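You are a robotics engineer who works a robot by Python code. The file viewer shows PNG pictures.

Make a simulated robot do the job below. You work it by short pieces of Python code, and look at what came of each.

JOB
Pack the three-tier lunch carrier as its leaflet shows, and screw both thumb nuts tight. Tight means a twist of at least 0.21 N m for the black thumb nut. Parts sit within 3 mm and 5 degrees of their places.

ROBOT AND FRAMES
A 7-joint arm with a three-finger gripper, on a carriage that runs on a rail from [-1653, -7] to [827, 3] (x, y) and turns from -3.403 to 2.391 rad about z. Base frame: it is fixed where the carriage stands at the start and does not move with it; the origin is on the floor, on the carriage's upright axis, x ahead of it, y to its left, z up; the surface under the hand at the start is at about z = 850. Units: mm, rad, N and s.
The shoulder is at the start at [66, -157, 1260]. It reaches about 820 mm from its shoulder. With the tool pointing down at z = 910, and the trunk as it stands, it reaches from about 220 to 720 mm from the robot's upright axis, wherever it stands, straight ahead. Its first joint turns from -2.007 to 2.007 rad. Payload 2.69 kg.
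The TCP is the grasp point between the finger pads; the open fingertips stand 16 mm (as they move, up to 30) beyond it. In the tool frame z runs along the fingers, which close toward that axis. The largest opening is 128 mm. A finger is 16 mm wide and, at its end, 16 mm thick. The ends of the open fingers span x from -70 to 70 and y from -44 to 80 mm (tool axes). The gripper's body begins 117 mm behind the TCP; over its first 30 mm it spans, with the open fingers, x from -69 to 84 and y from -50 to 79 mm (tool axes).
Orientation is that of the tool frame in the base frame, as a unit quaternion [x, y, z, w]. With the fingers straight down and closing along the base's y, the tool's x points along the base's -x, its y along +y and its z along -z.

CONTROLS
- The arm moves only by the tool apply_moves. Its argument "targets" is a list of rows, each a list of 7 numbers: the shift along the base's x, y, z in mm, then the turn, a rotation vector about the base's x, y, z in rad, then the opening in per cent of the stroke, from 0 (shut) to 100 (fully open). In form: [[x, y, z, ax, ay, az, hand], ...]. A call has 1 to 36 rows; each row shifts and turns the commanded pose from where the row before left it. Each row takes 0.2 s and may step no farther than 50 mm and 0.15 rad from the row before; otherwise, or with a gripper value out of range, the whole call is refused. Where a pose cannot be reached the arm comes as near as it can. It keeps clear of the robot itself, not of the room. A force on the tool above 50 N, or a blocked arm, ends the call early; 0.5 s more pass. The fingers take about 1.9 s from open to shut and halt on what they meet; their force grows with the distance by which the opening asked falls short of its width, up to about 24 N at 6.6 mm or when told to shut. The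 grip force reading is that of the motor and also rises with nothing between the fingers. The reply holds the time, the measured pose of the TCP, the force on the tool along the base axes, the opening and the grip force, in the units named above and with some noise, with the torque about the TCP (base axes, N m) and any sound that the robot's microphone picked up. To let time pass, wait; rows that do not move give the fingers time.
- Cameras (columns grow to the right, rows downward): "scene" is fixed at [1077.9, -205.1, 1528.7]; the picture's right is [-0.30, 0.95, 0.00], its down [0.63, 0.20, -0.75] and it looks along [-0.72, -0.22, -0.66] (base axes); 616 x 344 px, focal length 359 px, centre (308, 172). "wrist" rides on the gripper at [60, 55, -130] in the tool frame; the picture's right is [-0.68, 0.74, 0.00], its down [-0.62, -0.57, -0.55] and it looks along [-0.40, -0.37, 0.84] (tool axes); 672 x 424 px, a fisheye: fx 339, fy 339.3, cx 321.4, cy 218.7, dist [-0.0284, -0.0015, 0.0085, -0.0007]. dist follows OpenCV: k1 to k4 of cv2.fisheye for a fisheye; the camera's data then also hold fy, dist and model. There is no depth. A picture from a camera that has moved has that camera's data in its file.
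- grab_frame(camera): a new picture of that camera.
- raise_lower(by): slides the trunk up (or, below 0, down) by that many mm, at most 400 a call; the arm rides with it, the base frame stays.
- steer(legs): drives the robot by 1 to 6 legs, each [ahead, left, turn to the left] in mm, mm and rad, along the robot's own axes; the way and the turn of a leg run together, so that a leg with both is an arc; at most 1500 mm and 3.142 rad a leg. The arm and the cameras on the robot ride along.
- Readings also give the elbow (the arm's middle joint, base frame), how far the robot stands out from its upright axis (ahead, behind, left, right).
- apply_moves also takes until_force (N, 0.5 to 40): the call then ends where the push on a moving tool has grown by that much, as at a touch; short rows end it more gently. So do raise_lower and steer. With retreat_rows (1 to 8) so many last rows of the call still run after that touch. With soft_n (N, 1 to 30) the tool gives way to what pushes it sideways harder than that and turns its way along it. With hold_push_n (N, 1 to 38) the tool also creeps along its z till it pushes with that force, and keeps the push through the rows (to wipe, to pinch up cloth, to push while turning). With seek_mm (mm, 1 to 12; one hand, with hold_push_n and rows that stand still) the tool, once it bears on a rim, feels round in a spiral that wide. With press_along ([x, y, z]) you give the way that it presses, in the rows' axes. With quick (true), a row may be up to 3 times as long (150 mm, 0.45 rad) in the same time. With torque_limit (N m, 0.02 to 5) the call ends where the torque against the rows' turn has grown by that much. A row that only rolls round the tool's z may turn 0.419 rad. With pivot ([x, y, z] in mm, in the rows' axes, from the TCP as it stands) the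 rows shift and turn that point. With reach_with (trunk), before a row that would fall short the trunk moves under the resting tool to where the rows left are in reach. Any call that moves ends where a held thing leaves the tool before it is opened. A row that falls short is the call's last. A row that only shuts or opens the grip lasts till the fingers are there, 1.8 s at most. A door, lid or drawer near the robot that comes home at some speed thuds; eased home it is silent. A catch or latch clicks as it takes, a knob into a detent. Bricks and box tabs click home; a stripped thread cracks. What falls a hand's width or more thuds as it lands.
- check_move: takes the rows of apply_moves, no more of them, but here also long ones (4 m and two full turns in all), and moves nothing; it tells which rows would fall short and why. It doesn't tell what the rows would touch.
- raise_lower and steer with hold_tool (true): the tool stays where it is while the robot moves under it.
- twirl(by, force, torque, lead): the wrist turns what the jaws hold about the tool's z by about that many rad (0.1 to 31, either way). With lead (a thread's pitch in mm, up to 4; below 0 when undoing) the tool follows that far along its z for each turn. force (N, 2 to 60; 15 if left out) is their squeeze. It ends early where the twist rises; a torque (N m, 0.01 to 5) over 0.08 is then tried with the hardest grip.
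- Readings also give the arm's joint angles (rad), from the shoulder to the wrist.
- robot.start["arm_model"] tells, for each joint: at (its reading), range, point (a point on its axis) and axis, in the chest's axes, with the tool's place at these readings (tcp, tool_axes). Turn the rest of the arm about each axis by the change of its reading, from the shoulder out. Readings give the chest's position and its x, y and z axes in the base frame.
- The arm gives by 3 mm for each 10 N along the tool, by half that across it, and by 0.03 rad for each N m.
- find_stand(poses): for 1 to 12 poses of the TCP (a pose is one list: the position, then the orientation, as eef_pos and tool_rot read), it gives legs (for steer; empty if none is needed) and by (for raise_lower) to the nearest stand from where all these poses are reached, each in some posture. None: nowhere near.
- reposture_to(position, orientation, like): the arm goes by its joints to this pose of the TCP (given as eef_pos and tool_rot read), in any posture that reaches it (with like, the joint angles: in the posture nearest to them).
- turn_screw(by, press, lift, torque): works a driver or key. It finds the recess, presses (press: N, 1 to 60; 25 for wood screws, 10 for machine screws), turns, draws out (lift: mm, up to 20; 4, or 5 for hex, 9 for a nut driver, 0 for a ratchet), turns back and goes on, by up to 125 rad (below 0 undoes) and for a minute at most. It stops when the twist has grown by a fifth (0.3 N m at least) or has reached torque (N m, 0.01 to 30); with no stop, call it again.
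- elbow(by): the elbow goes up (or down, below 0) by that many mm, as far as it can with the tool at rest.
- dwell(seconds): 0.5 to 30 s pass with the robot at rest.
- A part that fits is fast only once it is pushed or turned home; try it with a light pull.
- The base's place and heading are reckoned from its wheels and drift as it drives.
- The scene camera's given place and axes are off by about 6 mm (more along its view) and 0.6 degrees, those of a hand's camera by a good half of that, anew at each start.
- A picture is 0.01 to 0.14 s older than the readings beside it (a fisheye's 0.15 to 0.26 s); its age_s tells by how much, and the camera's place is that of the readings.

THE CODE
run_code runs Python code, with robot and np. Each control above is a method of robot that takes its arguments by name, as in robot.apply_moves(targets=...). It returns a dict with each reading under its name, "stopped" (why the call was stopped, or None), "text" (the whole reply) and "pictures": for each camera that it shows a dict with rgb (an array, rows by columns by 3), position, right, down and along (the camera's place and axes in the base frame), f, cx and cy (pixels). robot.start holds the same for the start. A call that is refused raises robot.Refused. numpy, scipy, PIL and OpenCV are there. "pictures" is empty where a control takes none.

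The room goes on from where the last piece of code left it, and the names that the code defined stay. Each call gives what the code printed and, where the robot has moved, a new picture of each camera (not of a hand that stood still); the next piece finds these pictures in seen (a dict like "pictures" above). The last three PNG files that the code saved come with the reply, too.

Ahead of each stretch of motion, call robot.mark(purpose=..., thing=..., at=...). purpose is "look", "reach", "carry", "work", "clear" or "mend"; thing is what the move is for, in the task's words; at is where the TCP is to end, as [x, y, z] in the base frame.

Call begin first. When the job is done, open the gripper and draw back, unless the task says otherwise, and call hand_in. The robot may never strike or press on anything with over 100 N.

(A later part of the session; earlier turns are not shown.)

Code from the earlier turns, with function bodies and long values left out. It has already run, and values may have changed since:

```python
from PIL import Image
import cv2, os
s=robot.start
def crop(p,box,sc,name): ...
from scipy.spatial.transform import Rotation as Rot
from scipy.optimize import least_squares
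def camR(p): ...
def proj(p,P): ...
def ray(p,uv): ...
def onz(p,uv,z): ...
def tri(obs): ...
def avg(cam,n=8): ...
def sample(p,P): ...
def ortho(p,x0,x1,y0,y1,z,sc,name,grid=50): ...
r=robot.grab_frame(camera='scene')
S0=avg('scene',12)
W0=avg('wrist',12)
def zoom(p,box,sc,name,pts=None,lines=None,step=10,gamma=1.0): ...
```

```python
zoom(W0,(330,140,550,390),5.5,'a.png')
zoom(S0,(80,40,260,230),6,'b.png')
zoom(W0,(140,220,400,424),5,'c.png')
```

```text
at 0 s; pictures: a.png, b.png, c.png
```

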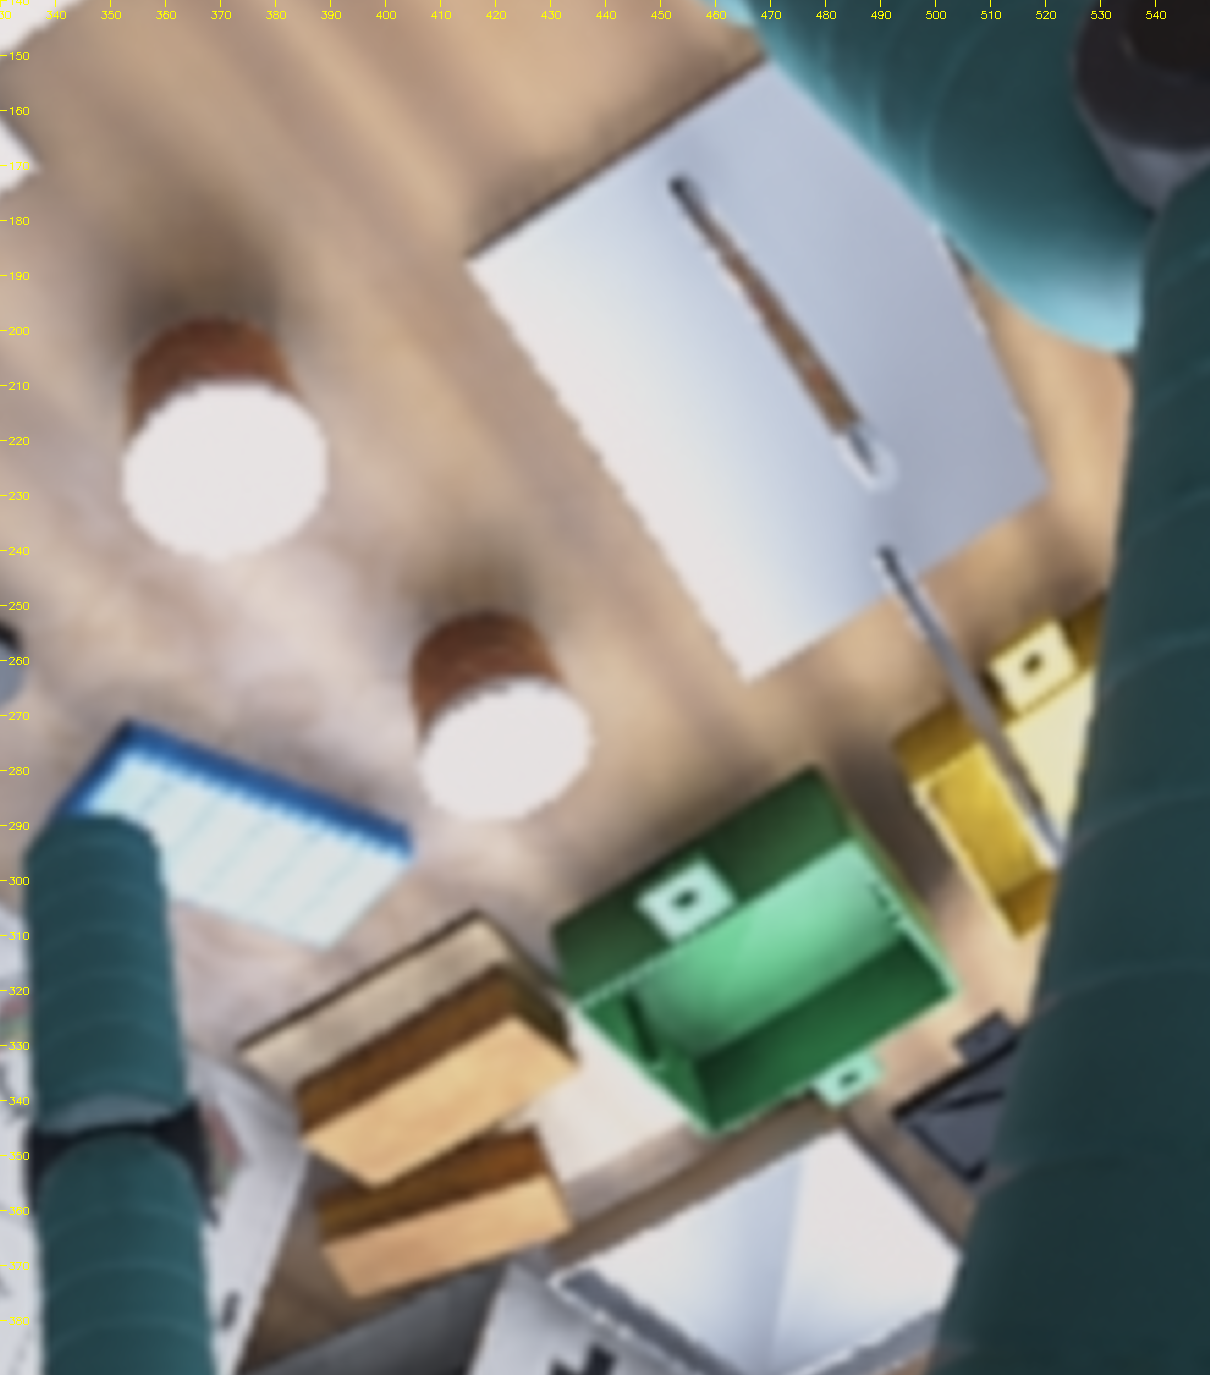

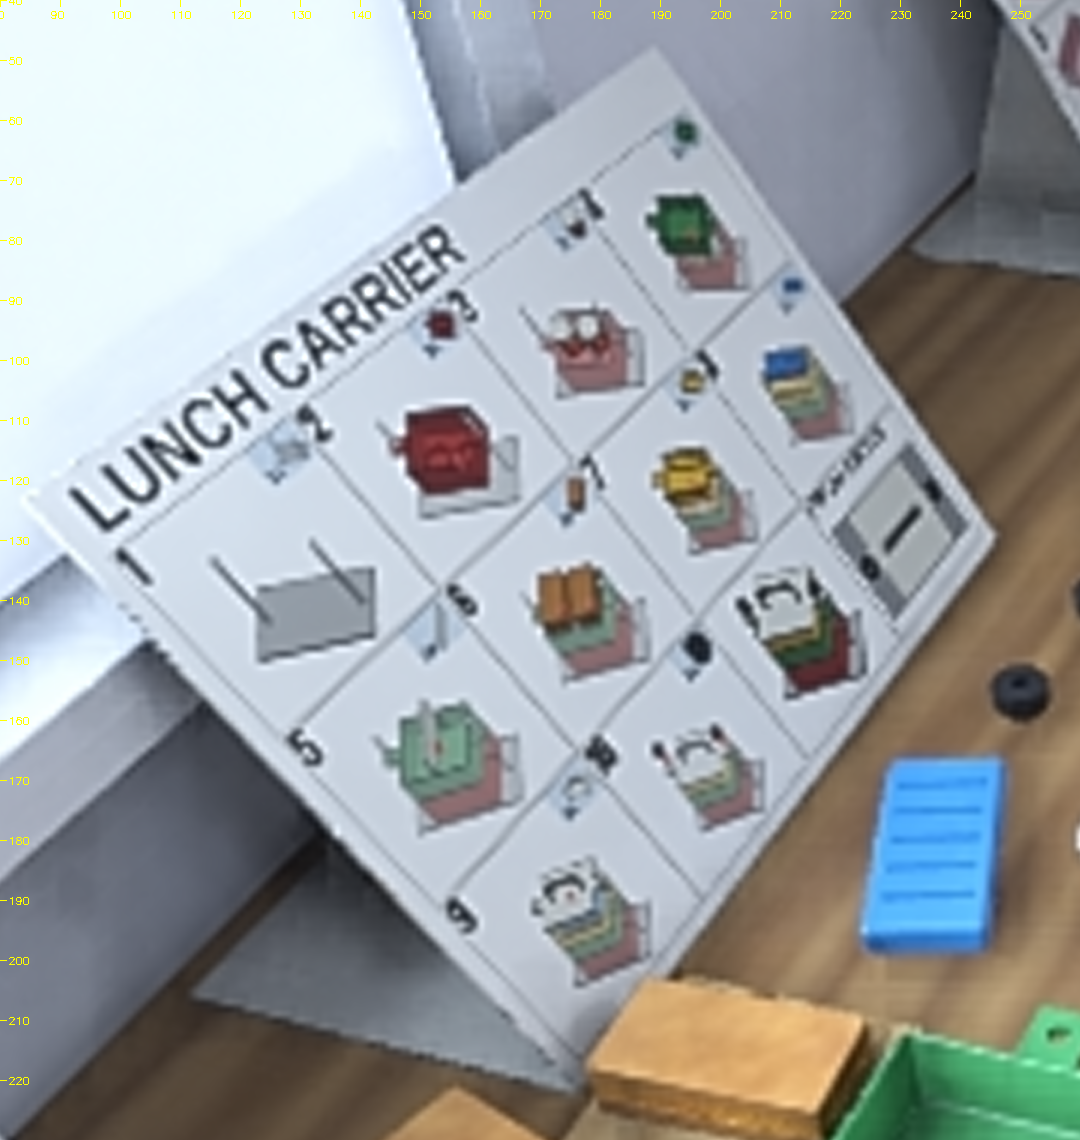

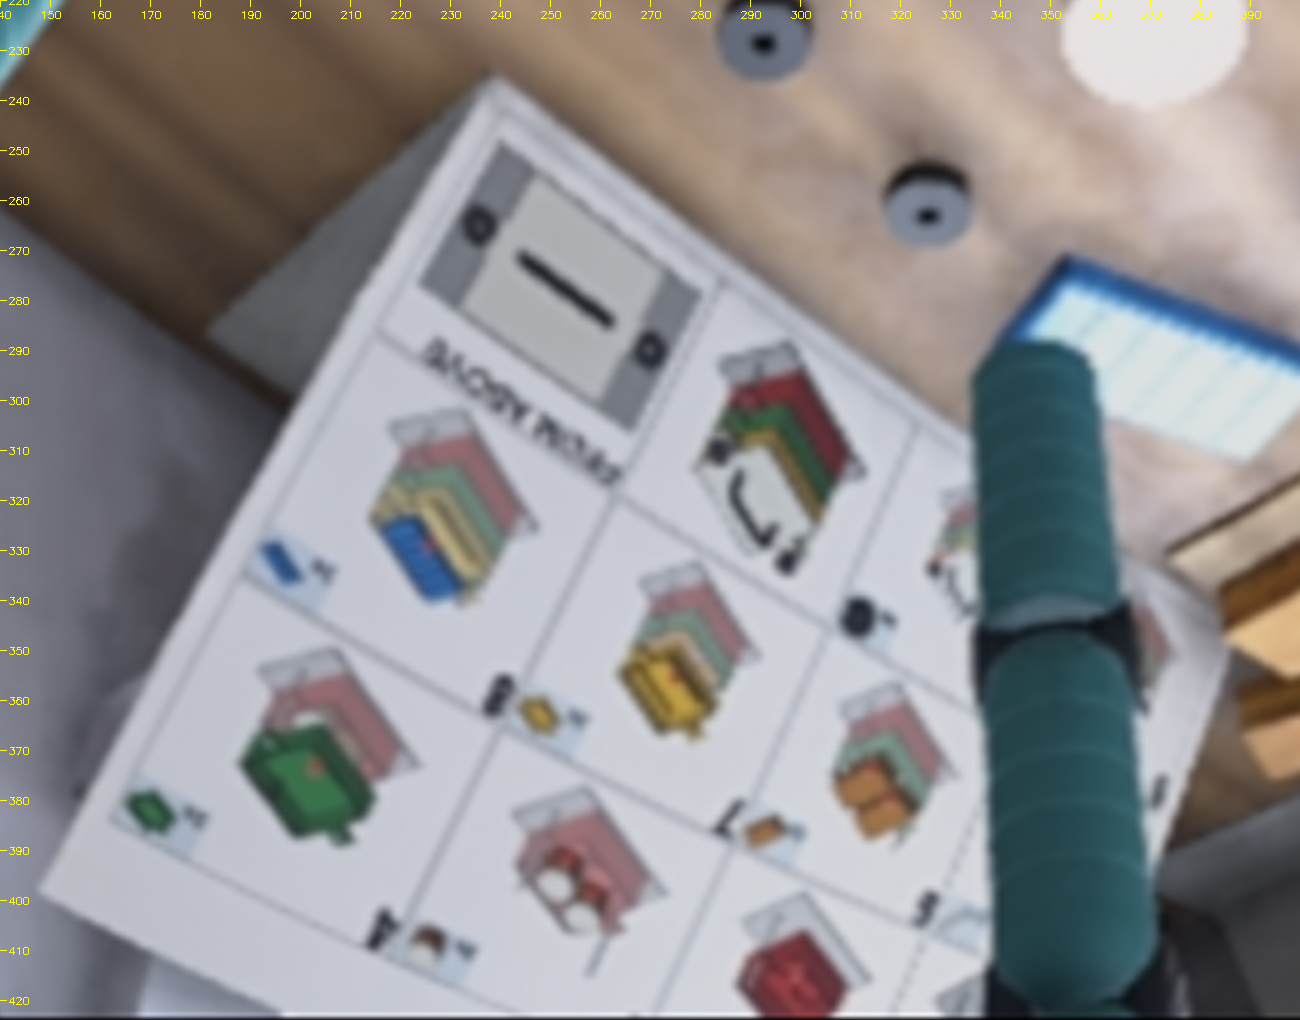

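```python
Sa=lambda u,v:np.array([240+u/8,95+v/8]); Sb=lambda u,v:np.array([130+u/6,160+v/6]); SL=lambda u,v:np.array([80+u/6,40+v/6])
W1=lambda u,v:np.array([180+u/4.5,v/4.5]); W2=lambda u,v:np.array([330+u/5.5,140+v/5.5]); W3=lambda u,v:np.array([140+u/5,220+v/5])
C0={'lidh-':(Sa(595,153),W1(291,375)),'lidh+':(Sa(456,358),W1(647,760)),'lid-+':(Sa(710,199),W1(483,286)),'lid--':(Sa(451,148),W1(193,545)),'lid+-':(Sa(337,311),W1(471,828)),'lid++':(Sa(610,368),W1(763,606)),
'redh-':(Sa(934,128),W1(720,42)),'redh+':(Sa(856,348),W1(1124,517)),'red--':(Sa(790,124),W1(597,241)),'red+-':(Sa(717,295),W1(923,596)),'red++':(Sa(1030,342),W1(1247,331)),
'nut1':(Sa(189,345),W1(507,1029)),'nut2':(Sa(79,470),W1(655,1184)),'pot1':(Sa(380,428),W1(859,1014)),'pot2':(Sa(241,678),W2(505,750)),
'base--':(Sa(577,567),W2(467,261)),'base+-':(Sa(364,943),W2(748,684)),'base++':(Sa(740,1046),W2(1049,489)),'rod1top':(Sa(738,312),W2(880,472)),
'grh-':(Sb(758,313),W2(685,900)),'grh+':(Sb(574,650),W2(848,1079)),'yeh-':(Sb(1096,443),W2(1033,663)),
'gr--':(Sb(603,311),W2(574,1008)),'gr+-':(Sb(452,564),W2(710,1137)),'gr++':(Sb(752,645),W2(960,993)),'gr-+':(Sb(877,373),W2(856,840)),
's1-+':(Sb(565,297),W2(513,1016)),'s1++':(Sb(516,393),W2(580,1066)),'s1+-':(Sb(286,349),W2(374,1188)),'s1--':(Sb(347,257),W2(301,1137)),
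's2-+':(Sb(331,476),W2(549,1174)),'s2++':(Sb(224,572),W2(573,1227)),'s2+-':(Sb(48,455),W2(355,1299)),'s2--':(Sb(157,366),W2(322,1247)),
'Lb-':(SL(997,537),W3(497,73)),'Lt-':(SL(655,46),W3(38,888)),'pink':(Sa(605,113),W1(189,301)),'div-':(Sa(215,76),W1(43,851)),'div+':(Sa(284,222),W1(387,912)),
'Ln-':(SL(932,489),W3(478,226)),'Ln+':(SL(869,568),W3(650,350)),'Lg1':(SL(803,515),W3(618,497)),'Lg2':(SL(697,617),W3(828,632))}
def adj(p,d):
    q=dict(p); R=Rot.from_rotvec(d[3:6]).as_matrix()
    q['position']=np.asarray(p['position'])+d[:3]
    for k in('right','down','along'): q[k]=R@np.asarray(p[k])
    return q
names=list(C0); X0=np.array([tri([(S0,C0[n][0]),(W0,C0[n][1])])[0] for n in names])
us=np.array([C0[n][0] for n in names]); uw=np.array([C0[n][1] for n in names])
def res(x):
    X=x[12:].reshape(-1,3); s=adj(S0,x[:6]); w=adj(W0,x[6:12]); g=lambda n:X[names.index(n)]
    e=[(proj(s,X)-us).ravel()/.4,(proj(w,X)-uw).ravel()/.4,x[:3]/5,x[3:6]/.008,x[6:9]/2.5,x[9:12]/.005,[(g('pink')[2]-851)/3]]
    return np.concatenate(e)
o=least_squares(res,np.r_[np.zeros(12),X0.ravel()],loss='soft_l1')
print(np.round(o.x[:12],4),o.cost)
X=o.x[12:].reshape(-1,3); S0c=adj(S0,o.x[:6]); W0c=adj(W0,o.x[6:12]); P0=dict(zip(names,X))
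for n,x,a,b in zip(names,X,us,uw): print(n,np.round(x,1),np.round(proj(S0c,x)-a,1),np.round(proj(W0c,x)-b,1))
O=P0['Lt-']; dn=P0['Lb-']-O; H=np.linalg.norm(dn); dn/=H
U,V=np.meshgrid(np.arange(440,-10,-1/3),np.arange(-10,H+10,1/3))
PP=O+U[...,None]*np.array([1,0,0])+V[...,None]*dn
Image.fromarray(sample(S0c,PP)).save('a.png');Image.fromarray(sample(W0c,PP)).save('b.png')
```

```text
[-6.0930e-01  3.1438e+00  1.0011e+00 -2.1000e-03  1.3000e-03 -1.5000e-02
  1.5170e-01 -6.9030e-01 -2.7230e-01  1.3000e-03  7.0000e-04 -1.0000e-04] 17.63191562359473
lidh- [  31.9 -491.   854.3] [-0.3 -0.1] [ 0.1 -0.1]
lidh+ [ 195.1 -500.6  854.6] [0.2 0.1] [-0.1  0.1]
lid-+ [  52.9 -433.   853.8] [-0.1 -0. ] [ 0. -0.]
lid-- [  46.  -551.5  854.3] [0. 0.] [-0.  0.]
lid+- [ 174.8 -559.4  852.6] [-0.1 -0.1] [ 0.  -0.1]
lid++ [ 181.3 -440.3  852.4] [0.3 0.1] [-0.1  0.1]
redh- [  44.8 -339.2  900.3] [0.5 0. ] [-0.1  0.1]
redh+ [ 210.  -339.4  902.8] [-0. -0.] [ 0. -0.]
red-- [  63.  -397.   902.9] [0.3 0. ] [-0.   0.1]
red+- [ 191.8 -396.9  903.3] [0. 0.] [-0.  0.]
red++ [ 189.  -279.5  903.1] [-0.6  0. ] [ 0.1 -0.1]
nut1 [ 232.5 -599.3  867.1] [-0. -0.] [ 0. -0.]
nut2 [ 318.1 -608.9  866.9] [0. 0.] [-0.  0.]
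pot1 [ 293.3 -498.5  892.5] [-0.2 -0.1] [ 0.1 -0.1]
pot2 [ 434.6 -497.8  892.4] [-0. -0.] [ 0. -0.]
base-- [ 307.6 -418.8  856.4] [0. 0.] [-0.  0.]
base+- [ 505.2 -431.5  858.4] [0.1 0. ] [-0.  0.]
base++ [ 512.5 -309.   858.1] [-0.2 -0. ] [ 0.1 -0.1]
rod1top [ 328.7 -359.2  994.9] [0.2 0. ] [-0.1  0. ]
grh- [ 548.7 -489.6  888.8] [-0.1 -0. ] [ 0. -0.]
grh+ [ 712.4 -489.9  888.1] [-0.1 -0. ] [ 0.  -0.1]
yeh- [ 562.9 -344.2  874.5] [0. 0.] [-0.  0.]
gr-- [ 567.5 -547.2  891.2] [0.4 0.2] [-0.2  0.2]
gr+- [ 693.4 -547.8  890.5] [-0.4 -0.2] [ 0.3 -0.4]
gr++ [ 694.8 -430.9  891. ] [-0.2 -0.1] [ 0.2 -0.2]
gr-+ [ 567.6 -429.6  892.3] [0.8 0.1] [-0.3  0.3]
s1-+ [ 560.6 -568.1  885.8] [0.4 0.2] [-0.2  0.3]
s1++ [ 610.7 -565.7  884.3] [-0. -0.] [ 0. -0.]
s1+- [ 616.4 -664.5  885.5] [-0.4 -0.3] [ 0.2 -0.4]
s1-- [ 565.2 -665.9  885.1] [0.2 0.2] [-0.1  0.2]
s2-+ [ 667.9 -611.8  885.6] [0.2 0.1] [-0.1  0.2]
s2++ [ 716.8 -626.1  885.2] [0.2 0.1] [-0.1  0.2]
s2+- [ 689.  -721.1  885.6] [-0.2 -0.2] [ 0.2 -0.3]
s2-- [ 639.5 -706.2  886. ] [0.1 0.1] [-0.1  0.1]
Lb- [ 187.4 -679.9  854.1] [0.2 0.1] [-0.1  0.1]
Lt- [ 186.3 -829.8 1112.8] [0.1 0.1] [-0.   0.1]
pink [  -6.7 -496.6  851. ] [-0.2 -0.1] [ 0.  -0.1]
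div- [  74.1 -648.4  890. ] [0.1 0.1] [-0.  0.]
div+ [ 167.1 -584.6  886.7] [-0.6 -0.2] [ 0.1 -0.1]
Ln- [ 208.4 -703.4  894.2] [0.1 0.1] [-0.1  0.1]
Ln+ [ 283.2 -703.5  893.3] [0.2 0.1] [-0.1  0.1]
Lg1 [ 297.8 -728.9  934.4] [-1.  -1.1] [ 0.2 -0.3]
Lg2 [ 395.9 -727.9  937.8] [-0.1 -0.1] [ 0.  -0.1]
at 0 s; pictures: a.png, b.png
```

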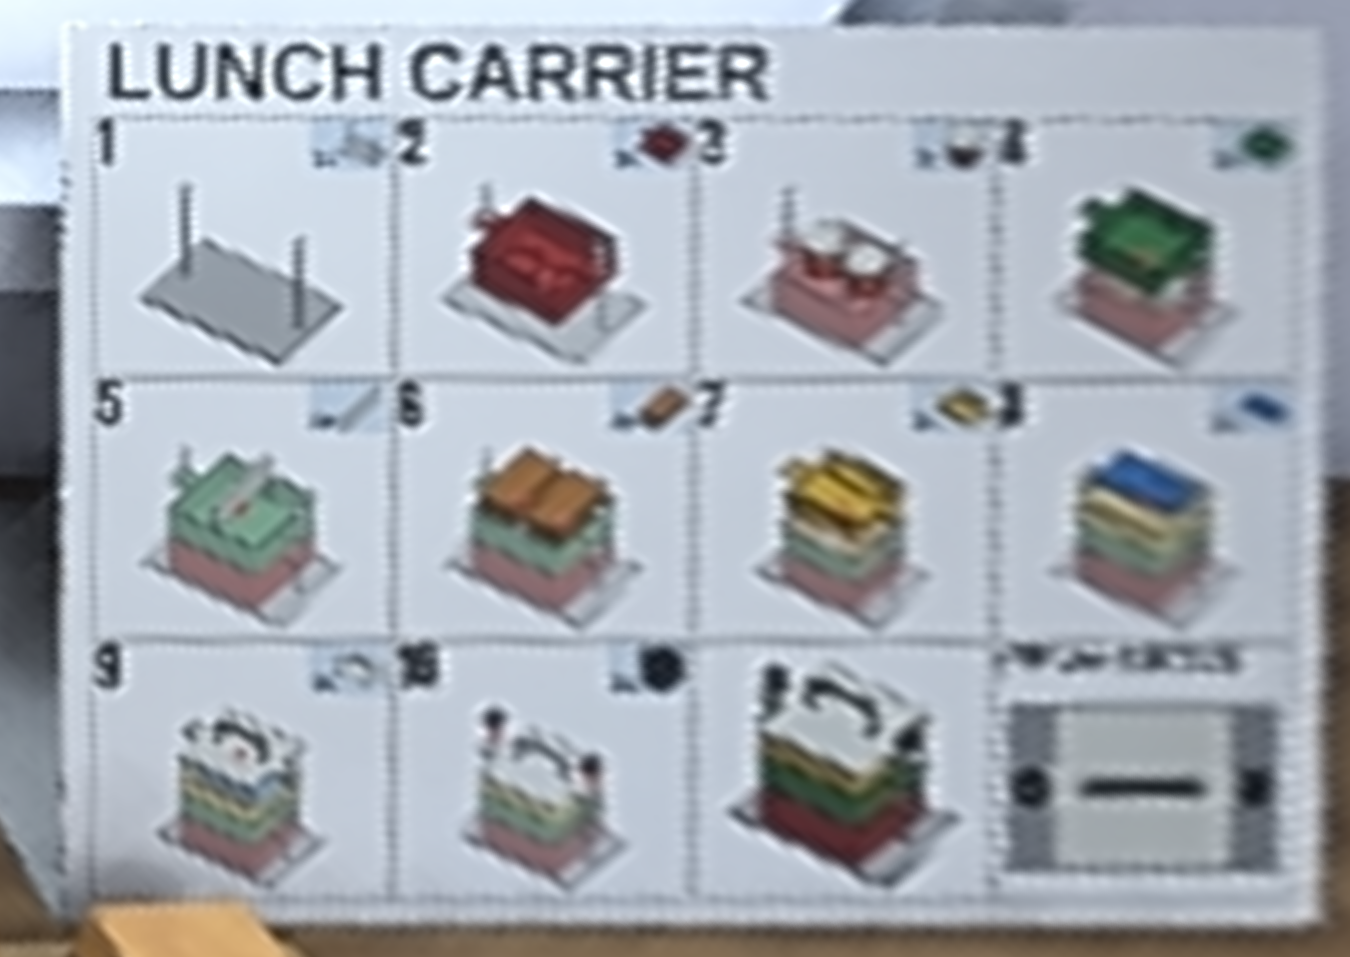

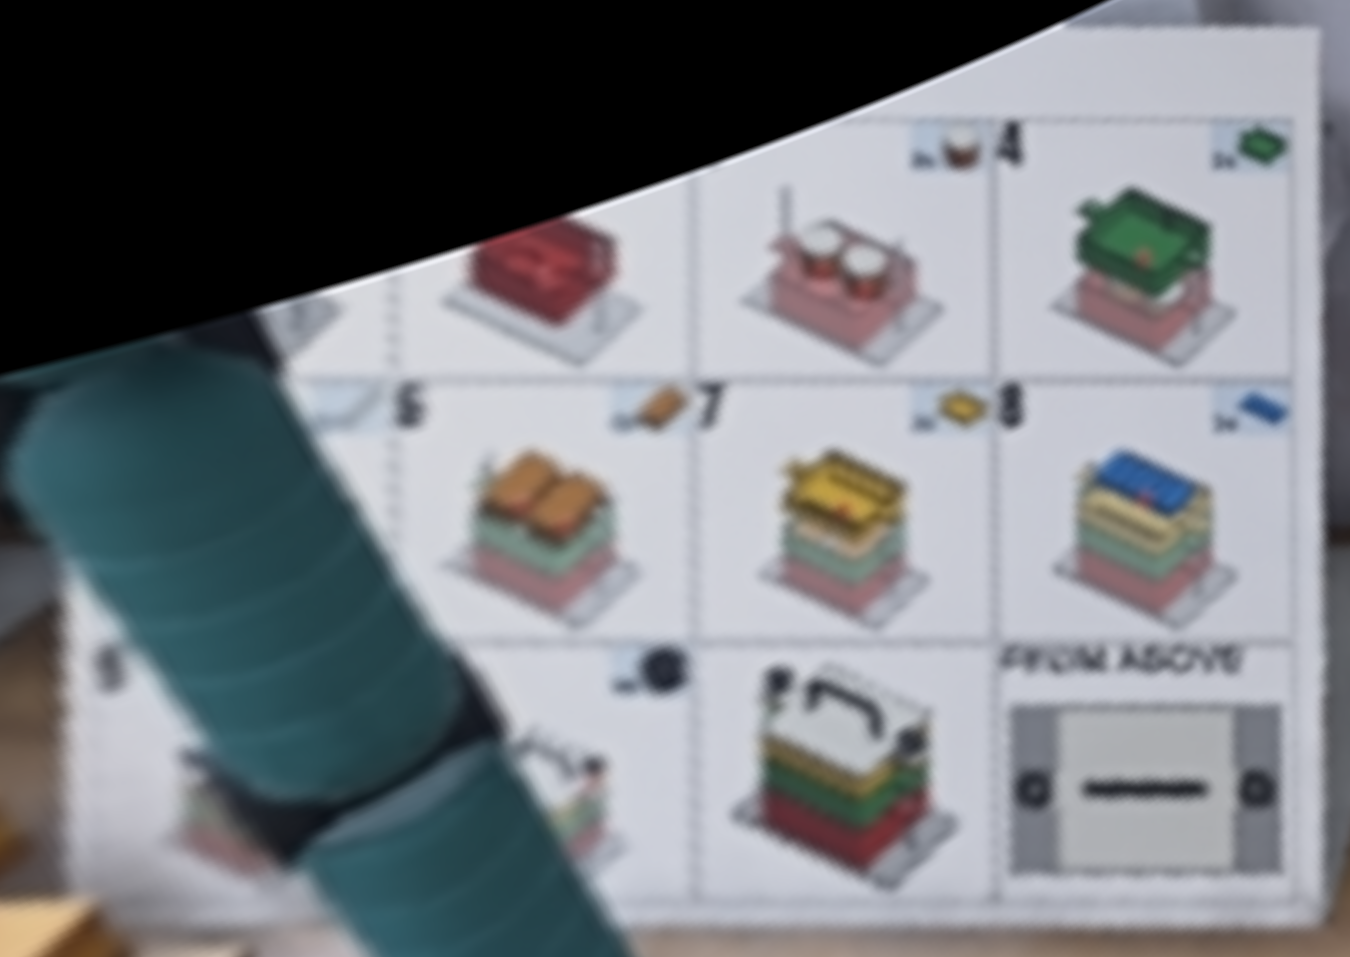

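```python
def poseM(r): return np.array(r['eef_pos'],float),Rot.from_quat(r['tool_rot']).as_matrix()
t0,R0=poseM(robot.start)
Rc=camR(W0)@R0  # rows in tool axes
print(Rc,(W0['position']-t0)@R0)
Wt=dict(W0); Wt['position']=np.array([60.,55,-130]); Wt['right'],Wt['down'],Wt['along']=Rc
def fingerviews(p,name,angs=(90,210,330),r0=-10,r1=110,z0=-90,z1=50,sc=4):
    ims=[]
    for a in angs:
        e=np.array([np.cos(np.radians(a)),np.sin(np.radians(a)),0])
        Rr,Z=np.meshgrid(np.arange(r0,r1,1/sc),np.arange(z0,z1,1/sc))
        im=sample(p,Rr[...,None]*e+Z[...,None]*np.array([0,0,1.])).copy(); ov=im.copy()
        for r in range(r0,r1,10): cv2.line(ov,((r-r0)*sc,0),((r-r0)*sc,9999),(0,255,255),1)
        for z in range(z0,z1,10): cv2.line(ov,(0,(z-z0)*sc),(9999,(z-z0)*sc),(0,255,255),1)
        im=cv2.addWeighted(im,.75,ov,.25,0)
        for r in range(r0,r1,10): cv2.putText(im,str(r),((r-r0)*sc+1,10),0,.35,(255,255,0),1)
        for z in range(z0,z1,10): cv2.putText(im,str(z),(1,(z-z0)*sc-1),0,.35,(255,255,0),1)
        ims.append(im)
    Image.fromarray(np.hstack(ims)).save(name)
fingerviews(Wt,'a.png')
zoom(S0,(295,0,385,60),12,'b.png',pts=[proj(S0c,t0+R0@np.array([72*np.cos(a),72*np.sin(a),16])) for a in np.radians([90,210,330])])
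zoom(S0,(360,0,616,344),3.5,'c.png')
```

```text
[[-6.768e-01  7.362e-01  2.000e-04]
 [-6.156e-01 -5.659e-01 -5.484e-01]
 [-4.036e-01 -3.713e-01  8.362e-01]] [  59.9   53.2 -129.1]
at 0 s; pictures: a.png, b.png, c.png
```

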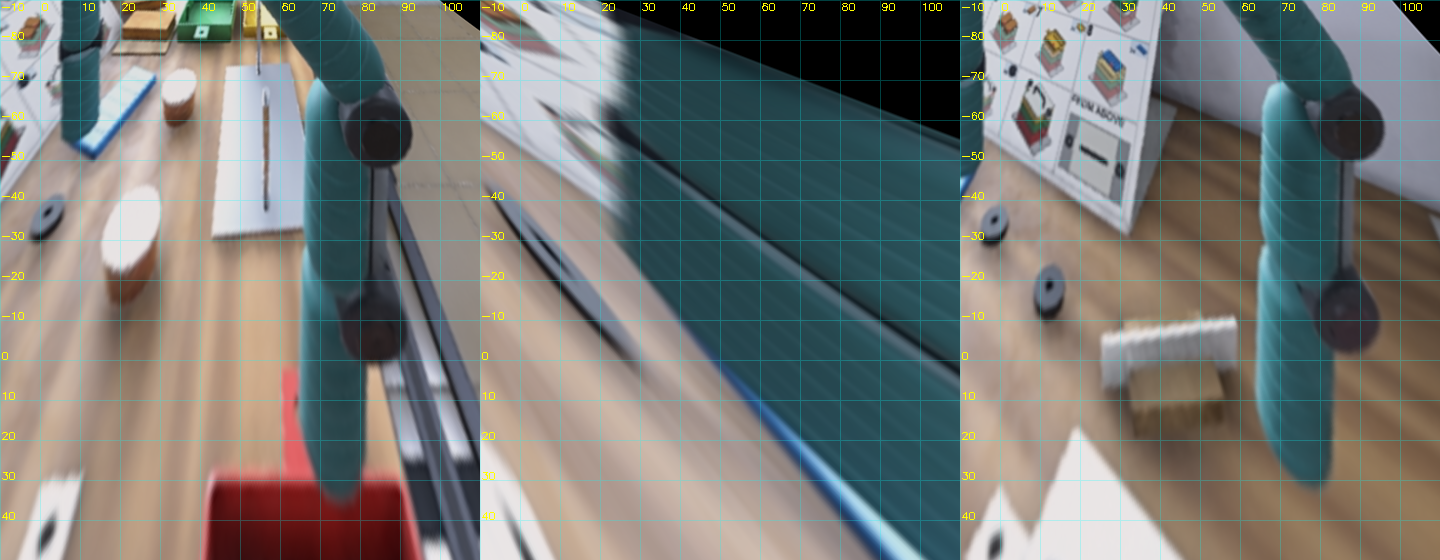

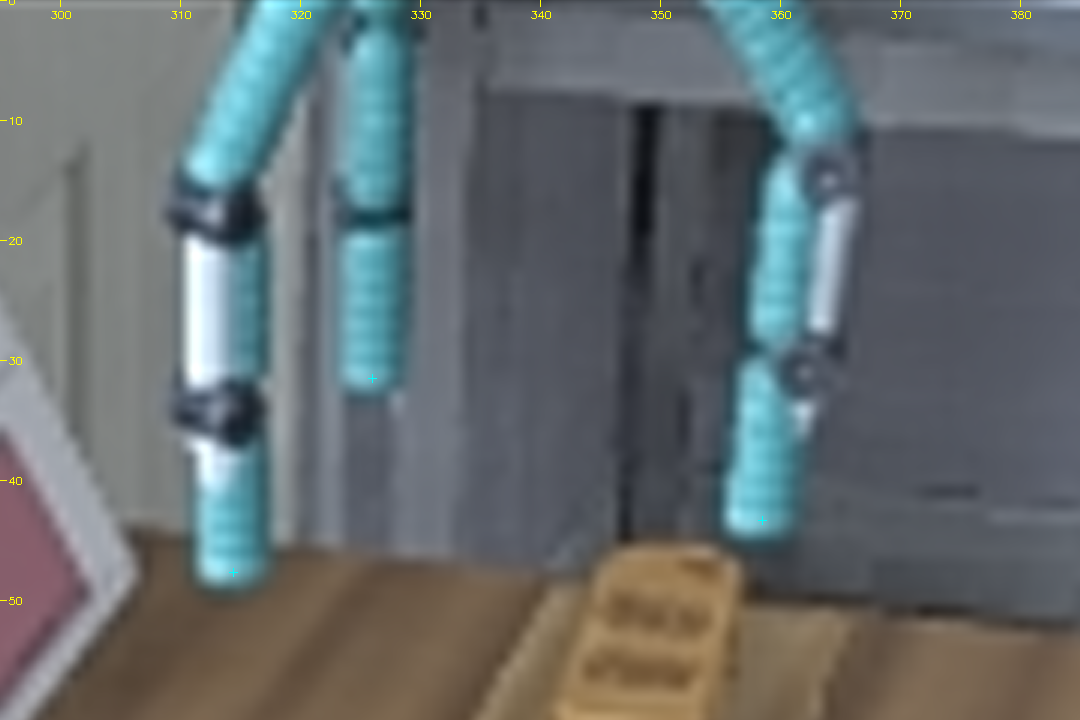

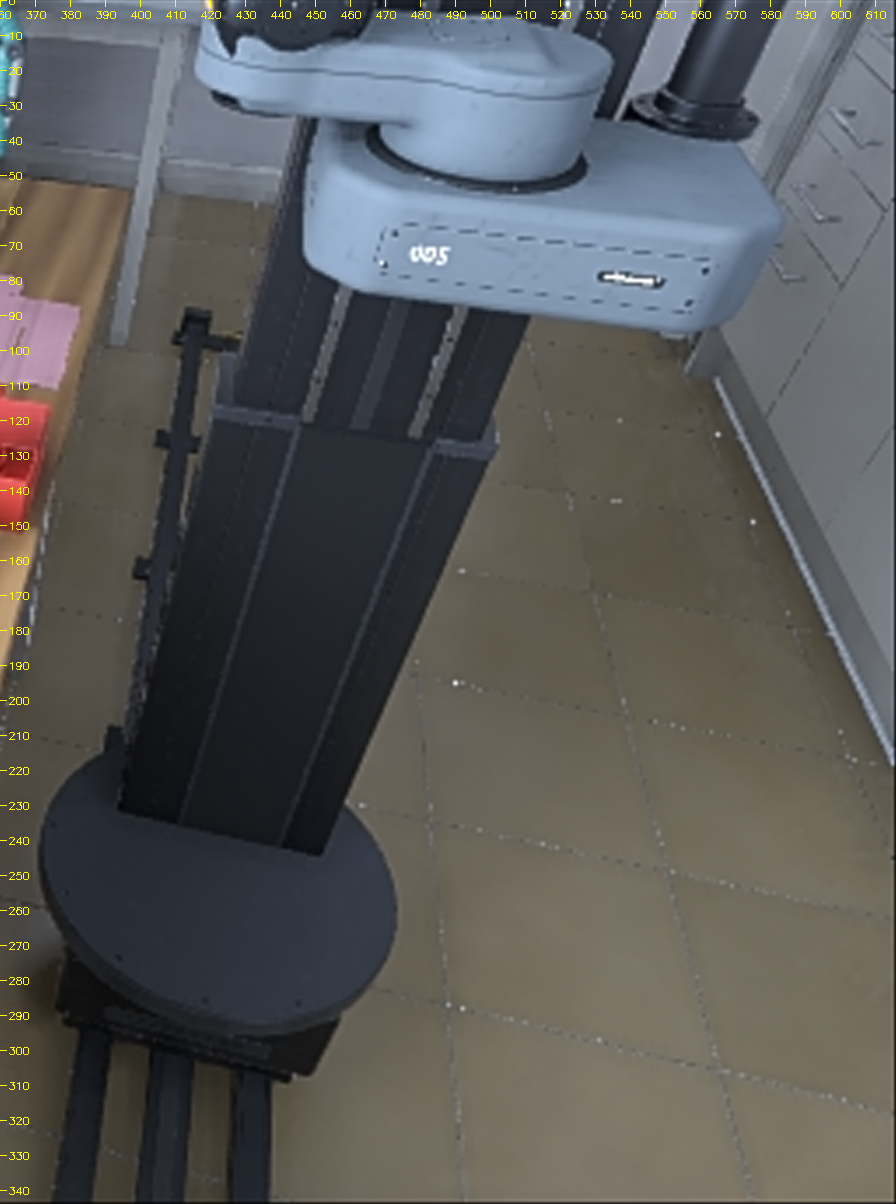

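```python
RD=np.diag([-1.,1,-1])
def Ry(psi): return Rot.from_euler('z',psi,degrees=True).as_matrix()@RD
def pose(p,psi): return list(map(float,p))+list(Rot.from_matrix(Ry(psi)).as_quat())
K=[pose((127,-397,910),-60),pose((406,-423,1075),-63.6),pose((406,-423,915),-63.6),pose((630,-548,900),-60),pose((120,-617,900),-85),pose((668,-663,903),-106),pose((410,-365,1070),-63.6),pose((492,-370,1040),-60),pose((328,-360,1040),-60),pose((232,-599,882),-60),pose((441,-367,915),-33),pose((668,-663,1000),-106)]
print(robot.find_stand(poses=K))
AM=robot.start['arm_model']
def fk(q):
    R=np.eye(3);t=np.zeros(3);pts=[]
    for i in range(7):
        a=np.array(AM['axis'][i]);a=a/np.linalg.norm(a);p=np.array(AM['point'][i])
        pts.append(R@p+t)
        Ri=Rot.from_rotvec(a*(q[i]-AM['at'][i])).as_matrix()
        t=R@(p-Ri@p)+t;R=R@Ri
    return R@np.array(AM['tcp'])+t,R@np.array(AM['tool_axes']).T,pts
rg=np.array(AM['range'])
def ik(P,Rt,st,q0,cz=1280):
    Rb=Rot.from_euler('z',st[1]).as_matrix();Pl=Rb.T@(np.array(P)-[st[0],0,cz]);Rl=Rb.T@Rt
    def f(q):
        p,R,_=fk(q);return np.r_[p-Pl,300*Rot.from_matrix(R@Rl.T).as_rotvec(),1.*(q-q0)]
    o=least_squares(f,np.clip(q0,rg[:,0]+.11,rg[:,1]-.11),bounds=(rg[:,0]+.1,rg[:,1]-.1));return o.x,np.linalg.norm(o.fun[:6])
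for st in[(440,-1.57),(415,-1.15)]:
    print(st)
    for k in K:
        q,e=ik(k[:3],Rot.from_quat(k[3:]).as_matrix(),st,np.array([1.,-.3,.5,1.6,0,1.,0]));print(k[:3],np.round(q,2),round(e,1))
```

```text
{'stopped': None, 'text': 'legs: None\nby: None', 'legs': None, 'by': None, 'pictures': {}}
(440, -1.57)
[127.0, -397.0, 910.0] [ 1.23 -0.7   0.97  2.01 -0.05  0.19 -1.1 ] 0.0
[406.0, -423.0, 1075.0] [ 0.75 -1.03  0.3   2.36 -0.14  0.57 -0.32] 0.0
[406.0, -423.0, 915.0] [ 0.93 -1.25  0.91  2.23 -0.07  0.   -0.07] 0.0
[630.0, -548.0, 900.0] [ 0.3  -0.91  1.13  1.54 -0.14  0.55 -0.05] 0.0
[120.0, -617.0, 900.0] [ 0.71 -0.25  1.37  0.91 -0.27  1.02 -0.82] 0.0
[668.0, -663.0, 903.0] [-0.08 -0.36  1.39  0.83 -0.29  1.07  0.44] 0.0
[410.0, -365.0, 1070.0] [ 0.94 -1.37  0.26  2.47 -0.12  0.48 -0.16] 0.0
[492.0, -370.0, 1040.0] [ 0.69 -1.36  0.39  2.46 -0.09  0.34  0.07] 0.0
[328.0, -360.0, 1040.0] [ 1.17 -1.3   0.38  2.47 -0.09  0.34 -0.47] 0.0
[232.0, -599.0, 882.0] [ 0.75 -0.51  1.24  1.35 -0.17  0.65 -0.92] 0.0
[441.0, -367.0, 915.0] [ 1.   -1.54  0.9   2.34  0.03 -0.12 -0.43] 0.0
[668.0, -663.0, 1000.0] [-0.05 -0.4   1.15  0.93 -0.34  1.24  0.39] 0.0
(415, -1.15)
[127.0, -397.0, 910.0] [ 1.5  -0.51  0.96  2.05 -0.04  0.15 -1.13] 0.0
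[406.0, -423.0, 1075.0] [ 1.   -0.79  0.26  2.42 -0.14  0.53 -0.38] 0.0
[406.0, -423.0, 915.0] [ 1.17 -1.03  0.9   2.32  0.02 -0.09 -0.16] 0.0
[630.0, -548.0, 900.0] [ 0.58 -0.73  1.11  1.61 -0.13  0.49 -0.08] 0.0
[120.0, -617.0, 900.0] [ 1.05 -0.15  1.38  0.88 -0.28  1.03 -0.84] 0.0
[668.0, -663.0, 903.0] [ 0.26 -0.26  1.4   0.82 -0.29  1.09  0.41] 0.0
[410.0, -365.0, 1070.0] [ 1.33 -1.33  0.26  2.47 -0.12  0.48 -0.17] 0.0
[492.0, -370.0, 1040.0] [ 1.07 -1.31  0.38  2.47 -0.09  0.34  0.05] 0.0
[328.0, -360.0, 1040.0] [ 1.56 -1.26  0.38  2.47 -0.09  0.34 -0.48] 0.0
[232.0, -599.0, 882.0] [ 1.06 -0.37  1.23  1.37 -0.16  0.63 -0.95] 0.0
[441.0, -367.0, 915.0] [ 1.26 -1.36  0.9   2.43  0.05 -0.21 -0.42] 0.0
[668.0, -663.0, 1000.0] [ 0.28 -0.29  1.16  0.92 -0.35  1.25  0.36] 0.0
at 0 s; pictures: scene, wrist
```

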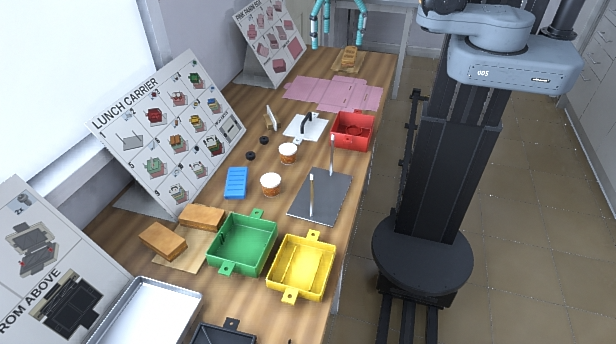

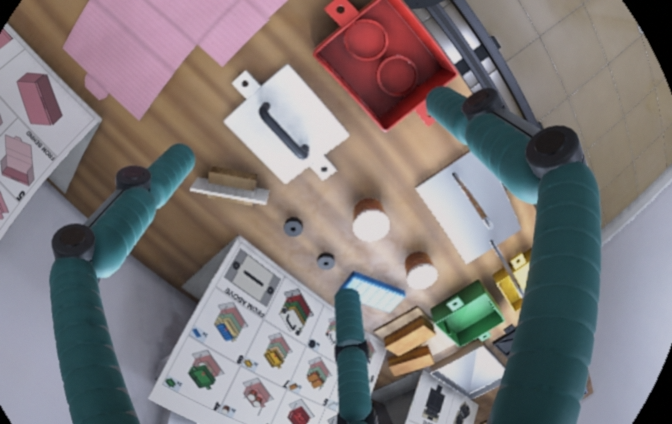

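```python
for idx in([0,1,2,10],[3,4,1],[4,5],[5,11,6],[6,7,8,9],[4,5,1,2],[4,5,6],[5]):
    print(idx,robot.find_stand(poses=[K[i] for i in idx])['text'].replace('\n',' '))
print(robot.find_stand(poses=[pose((434,-498,905),-30),pose((434,-498,1050),-30),pose((441,-367,1070),-33)])['text'])
for st in[(0,0),(300,0),(620,0),(300,-.8)]:
    print(st)
    for k in K+[pose((434,-498,905),-30)]:
        q,e=ik(k[:3],Rot.from_quat(k[3:]).as_matrix(),st,np.array([1.3,-.1,.5,1.6,0,1.,0]));print(k[:3],np.round(q,2),round(e,1))
```

```text
[0, 1, 2, 10] legs: [] by: 0.0
[3, 4, 1] legs: [[296.2, 1.2, 0.0], [0.0, 0.0, -0.262]] by: -100.0
[4, 5] legs: None by: None
[5, 11, 6] legs: [[596.1, 2.3, 0.0], [0.0, 0.0, -0.262]] by: 0.0
[6, 7, 8, 9] legs: [[71.2, 0.3, 0.0]] by: 0.0
[4, 5, 1, 2] legs: None by: None
[4, 5, 6] legs: None by: None
[5] legs: [[521.1, 2.1, 0.0]] by: -100.0
legs: [[146.2, 0.6, 0.0]]
by: 0.0
(0, 0)
[127.0, -397.0, 910.0] [ 1.55 -0.23  0.92  2.38  0.05 -0.18 -0.22] 0.0
[406.0, -423.0, 1075.0] [ 1.07 -0.26  0.64  1.69 -0.25  0.95  0.05] 0.0
[406.0, -423.0, 915.0] [ 1.08 -0.27  1.05  1.67 -0.12  0.49  0.18] 0.0
[630.0, -548.0, 900.0] [ 0.77 -0.    1.63  0.27 -0.34  1.24 -0.06] 86.5
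[120.0, -617.0, 900.0] [ 1.48 -0.01  1.26  1.17 -0.22  0.83 -0.2 ] 0.0
[668.0, -663.0, 903.0] [ 0.83 -0.    1.62  0.27 -0.28  1.05  0.74] 168.1
[410.0, -365.0, 1070.0] [ 1.02 -0.31  0.54  1.91 -0.21  0.8   0.19] 0.0
[492.0, -370.0, 1040.0] [ 0.93 -0.3   0.78  1.57 -0.24  0.92  0.18] 0.0
[328.0, -360.0, 1040.0] [ 1.14 -0.32  0.49  2.21 -0.13  0.5   0.1 ] 0.0
[232.0, -599.0, 882.0] [ 1.36 -0.09  1.33  1.1  -0.22  0.83 -0.44] 0.0
[441.0, -367.0, 915.0] [ 1.06 -0.42  1.02  1.74 -0.11  0.43 -0.18] 0.0
[668.0, -663.0, 1000.0] [ 0.83 -0.    1.48  0.27 -0.34  1.23  0.68] 160.6
[434.0, -498.0, 905.0] [ 1.09 -0.21  1.27  1.13 -0.23  0.87 -0.58] 0.0
(300, 0)
[127.0, -397.0, 910.0] [ 1.85  0.37  0.95  2.1  -0.03  0.11 -1.2 ] 0.0
[406.0, -423.0, 1075.0] [ 1.56 -0.16  0.32  2.3  -0.15  0.59 -0.45] 0.0
[406.0, -423.0, 915.0] [ 1.56 -0.15  0.91  2.29  0.02 -0.06 -0.28] 0.0
[630.0, -548.0, 900.0] [ 1.22 -0.14  1.24  1.24 -0.2   0.78 -0.23] 0.0
[120.0, -617.0, 900.0] [ 1.85  0.11  1.47  0.66 -0.33  1.19 -0.81] 0.0
[668.0, -663.0, 903.0] [ 1.14 -0.    1.63  0.27 -0.38  1.36  0.33] 42.1
[410.0, -365.0, 1070.0] [ 1.85 -0.7   0.26  2.47 -0.12  0.48 -0.17] 0.0
[492.0, -370.0, 1040.0] [ 1.43 -0.33  0.38  2.47 -0.09  0.34 -0.14] 0.0
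[328.0, -360.0, 1040.0] [ 1.12  0.88  0.38  2.47 -0.09  0.34 -1.04] 0.0
[232.0, -599.0, 882.0] [ 1.78  0.01  1.29  1.2  -0.2   0.76 -0.93] 0.0
[441.0, -367.0, 915.0] [ 1.67 -0.53  0.9   2.45  0.06 -0.25 -0.5 ] 0.0
[668.0, -663.0, 1000.0] [ 1.14 -0.    1.45  0.27 -0.47  1.6   0.24] 35.7
[434.0, -498.0, 905.0] [ 1.59 -0.25  1.01  1.9  -0.07  0.27 -0.89] 0.0
(620, 0)
[127.0, -397.0, 910.0] [ 1.85  0.84  1.61  0.27 -0.4   1.39 -2.04] 35.1
[406.0, -423.0, 1075.0] [ 1.85  0.42  0.54  1.89 -0.22  0.83 -1.38] 0.0
[406.0, -423.0, 915.0] [ 1.85  0.42  0.98  1.88 -0.08  0.32 -1.24] 0.0
[630.0, -548.0, 900.0] [ 1.69 -0.03  1.09  1.65 -0.12  0.46 -0.72] 0.0
[120.0, -617.0, 900.0] [ 1.85  0.55  1.63  0.27 -0.31  1.12 -1.23] 132.8
[668.0, -663.0, 903.0] [ 1.57  0.02  1.46  0.66 -0.33  1.19 -0.07] 0.0
[410.0, -365.0, 1070.0] [ 1.85  0.53  0.44  2.12 -0.17  0.68 -1.45] 0.0
[492.0, -370.0, 1040.0] [ 1.85  0.3   0.42  2.37 -0.1   0.4  -1.21] 0.0
[328.0, -360.0, 1040.0] [ 1.85  0.69  0.66  1.83 -0.19  0.75 -1.69] 0.0
[232.0, -599.0, 882.0] [ 1.85  0.45  1.66  0.27 -0.35  1.25 -1.6 ] 66.9
[441.0, -367.0, 915.0] [ 1.85  0.45  0.92  2.2  -0.03  0.03 -1.71] 0.2
[668.0, -663.0, 1000.0] [ 1.57  0.02  1.21  0.81 -0.37  1.32 -0.12] 0.0
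[434.0, -498.0, 905.0] [ 1.85  0.24  1.09  1.61 -0.13  0.51 -1.7 ] 0.0
(300, -0.8)
[127.0, -397.0, 910.0] [ 1.82 -0.77  0.93  2.21 -0.4  -0.   -0.4 ] 0.0
[406.0, -423.0, 1075.0] [ 1.01 -0.66  0.28  2.39 -0.14  0.55 -0.18] 0.0
[406.0, -423.0, 915.0] [ 1.18 -0.9   0.9   2.3   0.02 -0.07  0.05] 0.0
[630.0, -548.0, 900.0] [ 0.62 -0.5   1.19  1.36 -0.18  0.69 -0.05] 0.0
[120.0, -617.0, 900.0] [ 1.26 -0.17  1.25  1.2  -0.21  0.81 -0.62] 0.0
[668.0, -663.0, 903.0] [ 0.29 -0.    1.63  0.27 -0.4   1.41  0.36] 19.8
[410.0, -365.0, 1070.0] [ 1.27 -1.17  0.26  2.47 -0.12  0.48  0.08] 0.0
[492.0, -370.0, 1040.0] [ 0.89 -0.9   0.38  2.47 -0.09  0.34  0.17] 0.0
[328.0, -360.0, 1040.0] [ 1.64 -1.33  0.38  2.47 -0.09  0.34 -0.15] 0.0
[232.0, -599.0, 882.0] [ 1.21 -0.33  1.19  1.49 -0.14  0.54 -0.77] 0.0
[441.0, -367.0, 915.0] [ 1.25 -1.23  0.9   2.37  0.04 -0.15 -0.21] 0.0
[668.0, -663.0, 1000.0] [ 0.29 -0.    1.45  0.27 -0.5   1.66  0.26] 13.4
[434.0, -498.0, 905.0] [ 1.08 -0.74  0.99  1.97 -0.05  0.21 -0.67] 0.0
at 0 s; pictures: scene, wrist
```

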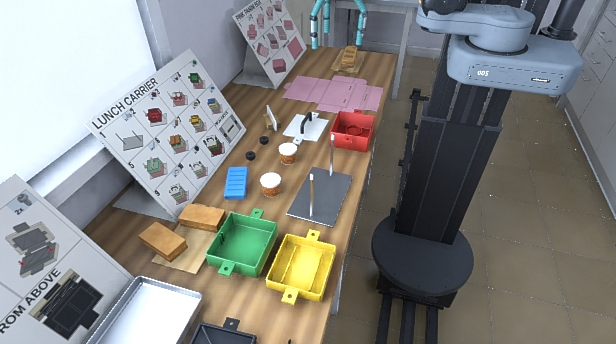

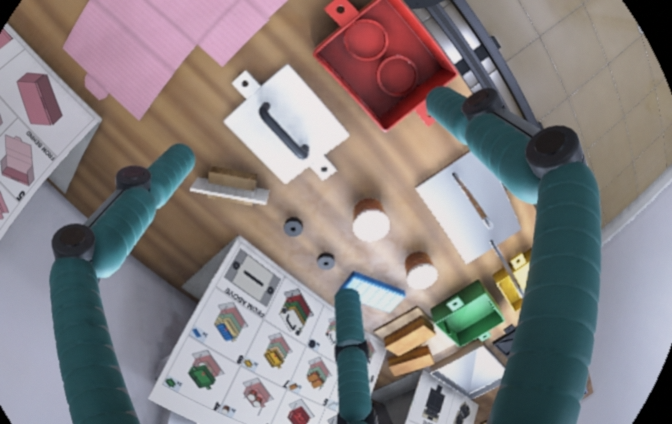

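```python
from scipy.ndimage import gaussian_filter1d, map_coordinates, gaussian_filter
CAM0=np.array([60.,55,-130])
def toolpose(p):
    R=Rot.from_matrix(camR(p).T@Rc).as_matrix(); return np.asarray(p['position'])-R@CAM0,R
def ypr(R):
    return np.round(Rot.from_matrix(R@RD).as_euler('zyx',degrees=True),2)
class St: pass
st=St(); st.p=np.array([103.6,-420.,1164.]); st.R=RD.copy(); st.h=100.; LOG=[]
def show(r):
    t,R=poseM(r); s='t=%.1f pos %s ypr %s F %s M %s w %.1f ff %.1f'%(r['time_s'],t,ypr(R),r['contact_force'],r['moment'],r['gripper_width'],r['finger_force'])
    if 'wrist' in r['pictures']:
        t2,R2=toolpose(r['pictures']['wrist']); s+=' | cam-tcp %s'%np.round(t2,1)
    print(s,'| cmd',np.round(st.p,1),'q',r['joint angles'],'chest',r['chest position'])
    extra=[l for l in r['text'].split('\n') if l.split(':')[0] not in('time_s','eef_pos','tool_rot','contact_force','moment','gripper_width','finger_force','joint angles','elbow','trunk travel left (down, up)','robot x, y, heading','stands out','chest position','chest axes')]
    if r['stopped'] or extra: print('  STOP:',r['stopped'],extra)
def plan(wps,v=200,rad=35,acc=500,w=0.7):
    # wps: list of (pos, psi|R|None, hand|None); rounded corners, eased ends
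    P=[st.p];Rs=[st.R];H=[st.h]
    for q in wps:
        q=list(q)+[None]*(3-len(q)); P.append(np.array(q[0],float))
        Rs.append(Rs[-1] if q[1] is None else (Ry(q[1]) if np.isscalar(q[1]) else q[1])); H.append(H[-1] if q[2] is None else q[2])
    Z=np.array([np.r_[p,Rot.from_matrix(R@st.R.T).as_rotvec(),h] for p,R,h in zip(P,Rs,H)])
    D=[Z[0]]
    for i in range(1,len(Z)-1):
        l0=np.linalg.norm(Z[i,:3]-Z[i-1,:3]);l1=np.linalg.norm(Z[i+1,:3]-Z[i,:3])
        a=Z[i]+(Z[i-1]-Z[i])*min(.5,rad/max(l0,1e-6));b=Z[i]+(Z[i+1]-Z[i])*min(.5,rad/max(l1,1e-6))
        for t in np.linspace(0,1,15): D.append((1-t)**2*a+2*t*(1-t)*Z[i]+t*t*b)
    D.append(Z[-1]);D=np.array(D);d=np.diff(D,axis=0)
    ds=np.maximum(np.linalg.norm(d[:,:3],axis=1),np.linalg.norm(d[:,3:6],axis=1)*v/w)+1e-9
    s=np.r_[0,np.cumsum(ds)];L=s[-1]
    for n in range(1,200):
        k=np.arange(n)+.5; stp=np.minimum(v*.2,np.minimum(k,n-k)*acc*.04)
        if stp.sum()>=L: break
    ss=np.r_[0,np.cumsum(stp)]*L/stp.sum()
    Q=np.array([np.interp(ss,s,D[:,j]) for j in range(7)]).T
    rows=[]
    for a,b in zip(Q[:-1],Q[1:]):
        rows.append([float(x) for x in np.r_[b[:3]-a[:3],(Rot.from_rotvec(b[3:6])*Rot.from_rotvec(a[3:6]).inv()).as_rotvec(),np.clip(b[6],0,100)]])
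    return rows
def run(rows,quiet=False,**kw):
    r=robot.apply_moves(targets=rows,**kw)
    for q in rows:
        st.p=st.p+np.array(q[:3]); st.R=Rot.from_rotvec(q[3:6]).as_matrix()@st.R
    st.h=rows[-1][6]
    if r['stopped']:
        st.p=poseM(r)[0]
    LOG.append((st.p.copy(),st.R.copy(),r)); st.r=r
    if not quiet: show(r)
    return r
def go(wps,v=200,rad=35,acc=500,check=True,**kw):
    rows=plan(wps,v,rad,acc)
    if check:
        c=robot.check_move(targets=rows); print('check:',len(rows),'rows',c['text'][:300])
        if 'short' in c['text'] and not c['text'].lower().startswith(OKTXT): raise RuntimeError('not reachable')
    return run(rows,**kw)
def grip(h,n=1): return run([[0,0,0,0,0,0,float(h)]]*n)
rows=plan([((127,-394,975),-60,35)])
c=robot.check_move(targets=rows); print(len(rows),c)
print(robot.check_move(targets=plan([((127,-394,975),-60,35),((127,-394,903),)]))['text'])
print(robot.check_move(targets=[[330,-78,-110,0,0,-.5,50],[0,0,-145,0,0,0,50]])['text'])
```

```text
10 {'stopped': None, 'text': 'every row is in reach', 'every row is in reach': '', 'pictures': {}}
every row is in reach
every row is in reach
at 0 s; pictures: scene, wrist
```

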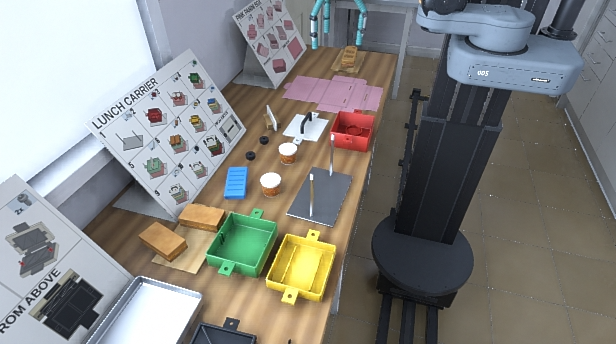

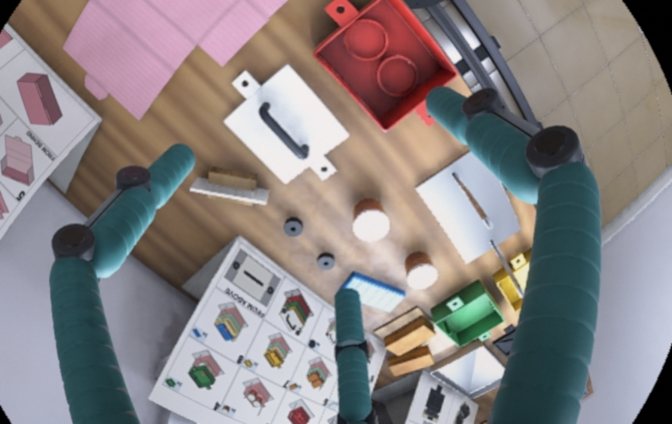

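```python
import time
def go(wps,v=200,rad=35,acc=500,check=True,**kw):
    rows=plan(wps,v,rad,acc)
    if check:
        c=robot.check_move(targets=rows)
        if not c['text'].startswith('every row is in reach'): raise RuntimeError(c['text'])
    return run(rows,**kw)
V={'w0':W0}
def snap(name,n=5):
    time.sleep(.6); p=avg('wrist',n); V[name]=p; t,R=toolpose(p); print(name,'tool from cam',np.round(t,1),ypr(R)); return p
robot.mark(purpose='reach',thing='red tier',at=[127,-393,905])
r=go([((127,-394,965),-60,35)])
w=snap('r1')
print(r['text'])
```

```text
t=2.5 pos [ 127.4 -394.2  966.1] ypr [-59.9   0.   -0. ] F [-0.7, -0.5, -0.3] M [0.0, -0.01, -0.01] w 45.0 ff 0.1 | cmd [ 127. -394.  965.] q [1.257, 0.239, 0.693, 2.45, 0.054, -0.002, -0.503] chest [0.8, 0.4, 1280.3]
  STOP: None ["joints allow a turn about the tool's z of: [6.283, -5.585]"]
r1 tool from cam [ 128.  -394.7  965.4] [-5.986e+01 -7.000e-02  4.000e-02]
time_s: 2.5
eef_pos: [127.4, -394.2, 966.1]
tool_rot: [0.499, 0.866, 0.0, 0.0]
contact_force: [-0.7, -0.5, -0.3]
moment: [0.0, -0.01, -0.01]
gripper_width: 45.0
finger_force: 0.1
joint angles: [1.257, 0.239, 0.693, 2.45, 0.054, -0.002, -0.503]
elbow: [124.5, -357.5, 1476.9]
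joints allow a turn about the tool's z of: [6.283, -5.585]
trunk travel left (down, up): [-897.0, 93.0]
robot x, y, heading: [-2.4, -1.6, -0.002]
stands out: [1038.0, 1863.0, 233.0, 462.0]
chest position: [0.8, 0.4, 1280.3]
chest axes: [[1.0, 0.0, 0.0], [0.0, 1.0, -0.0001], [0.0, 0.0001, 1.0]]
at 2 s; pictures: scene, wrist
```

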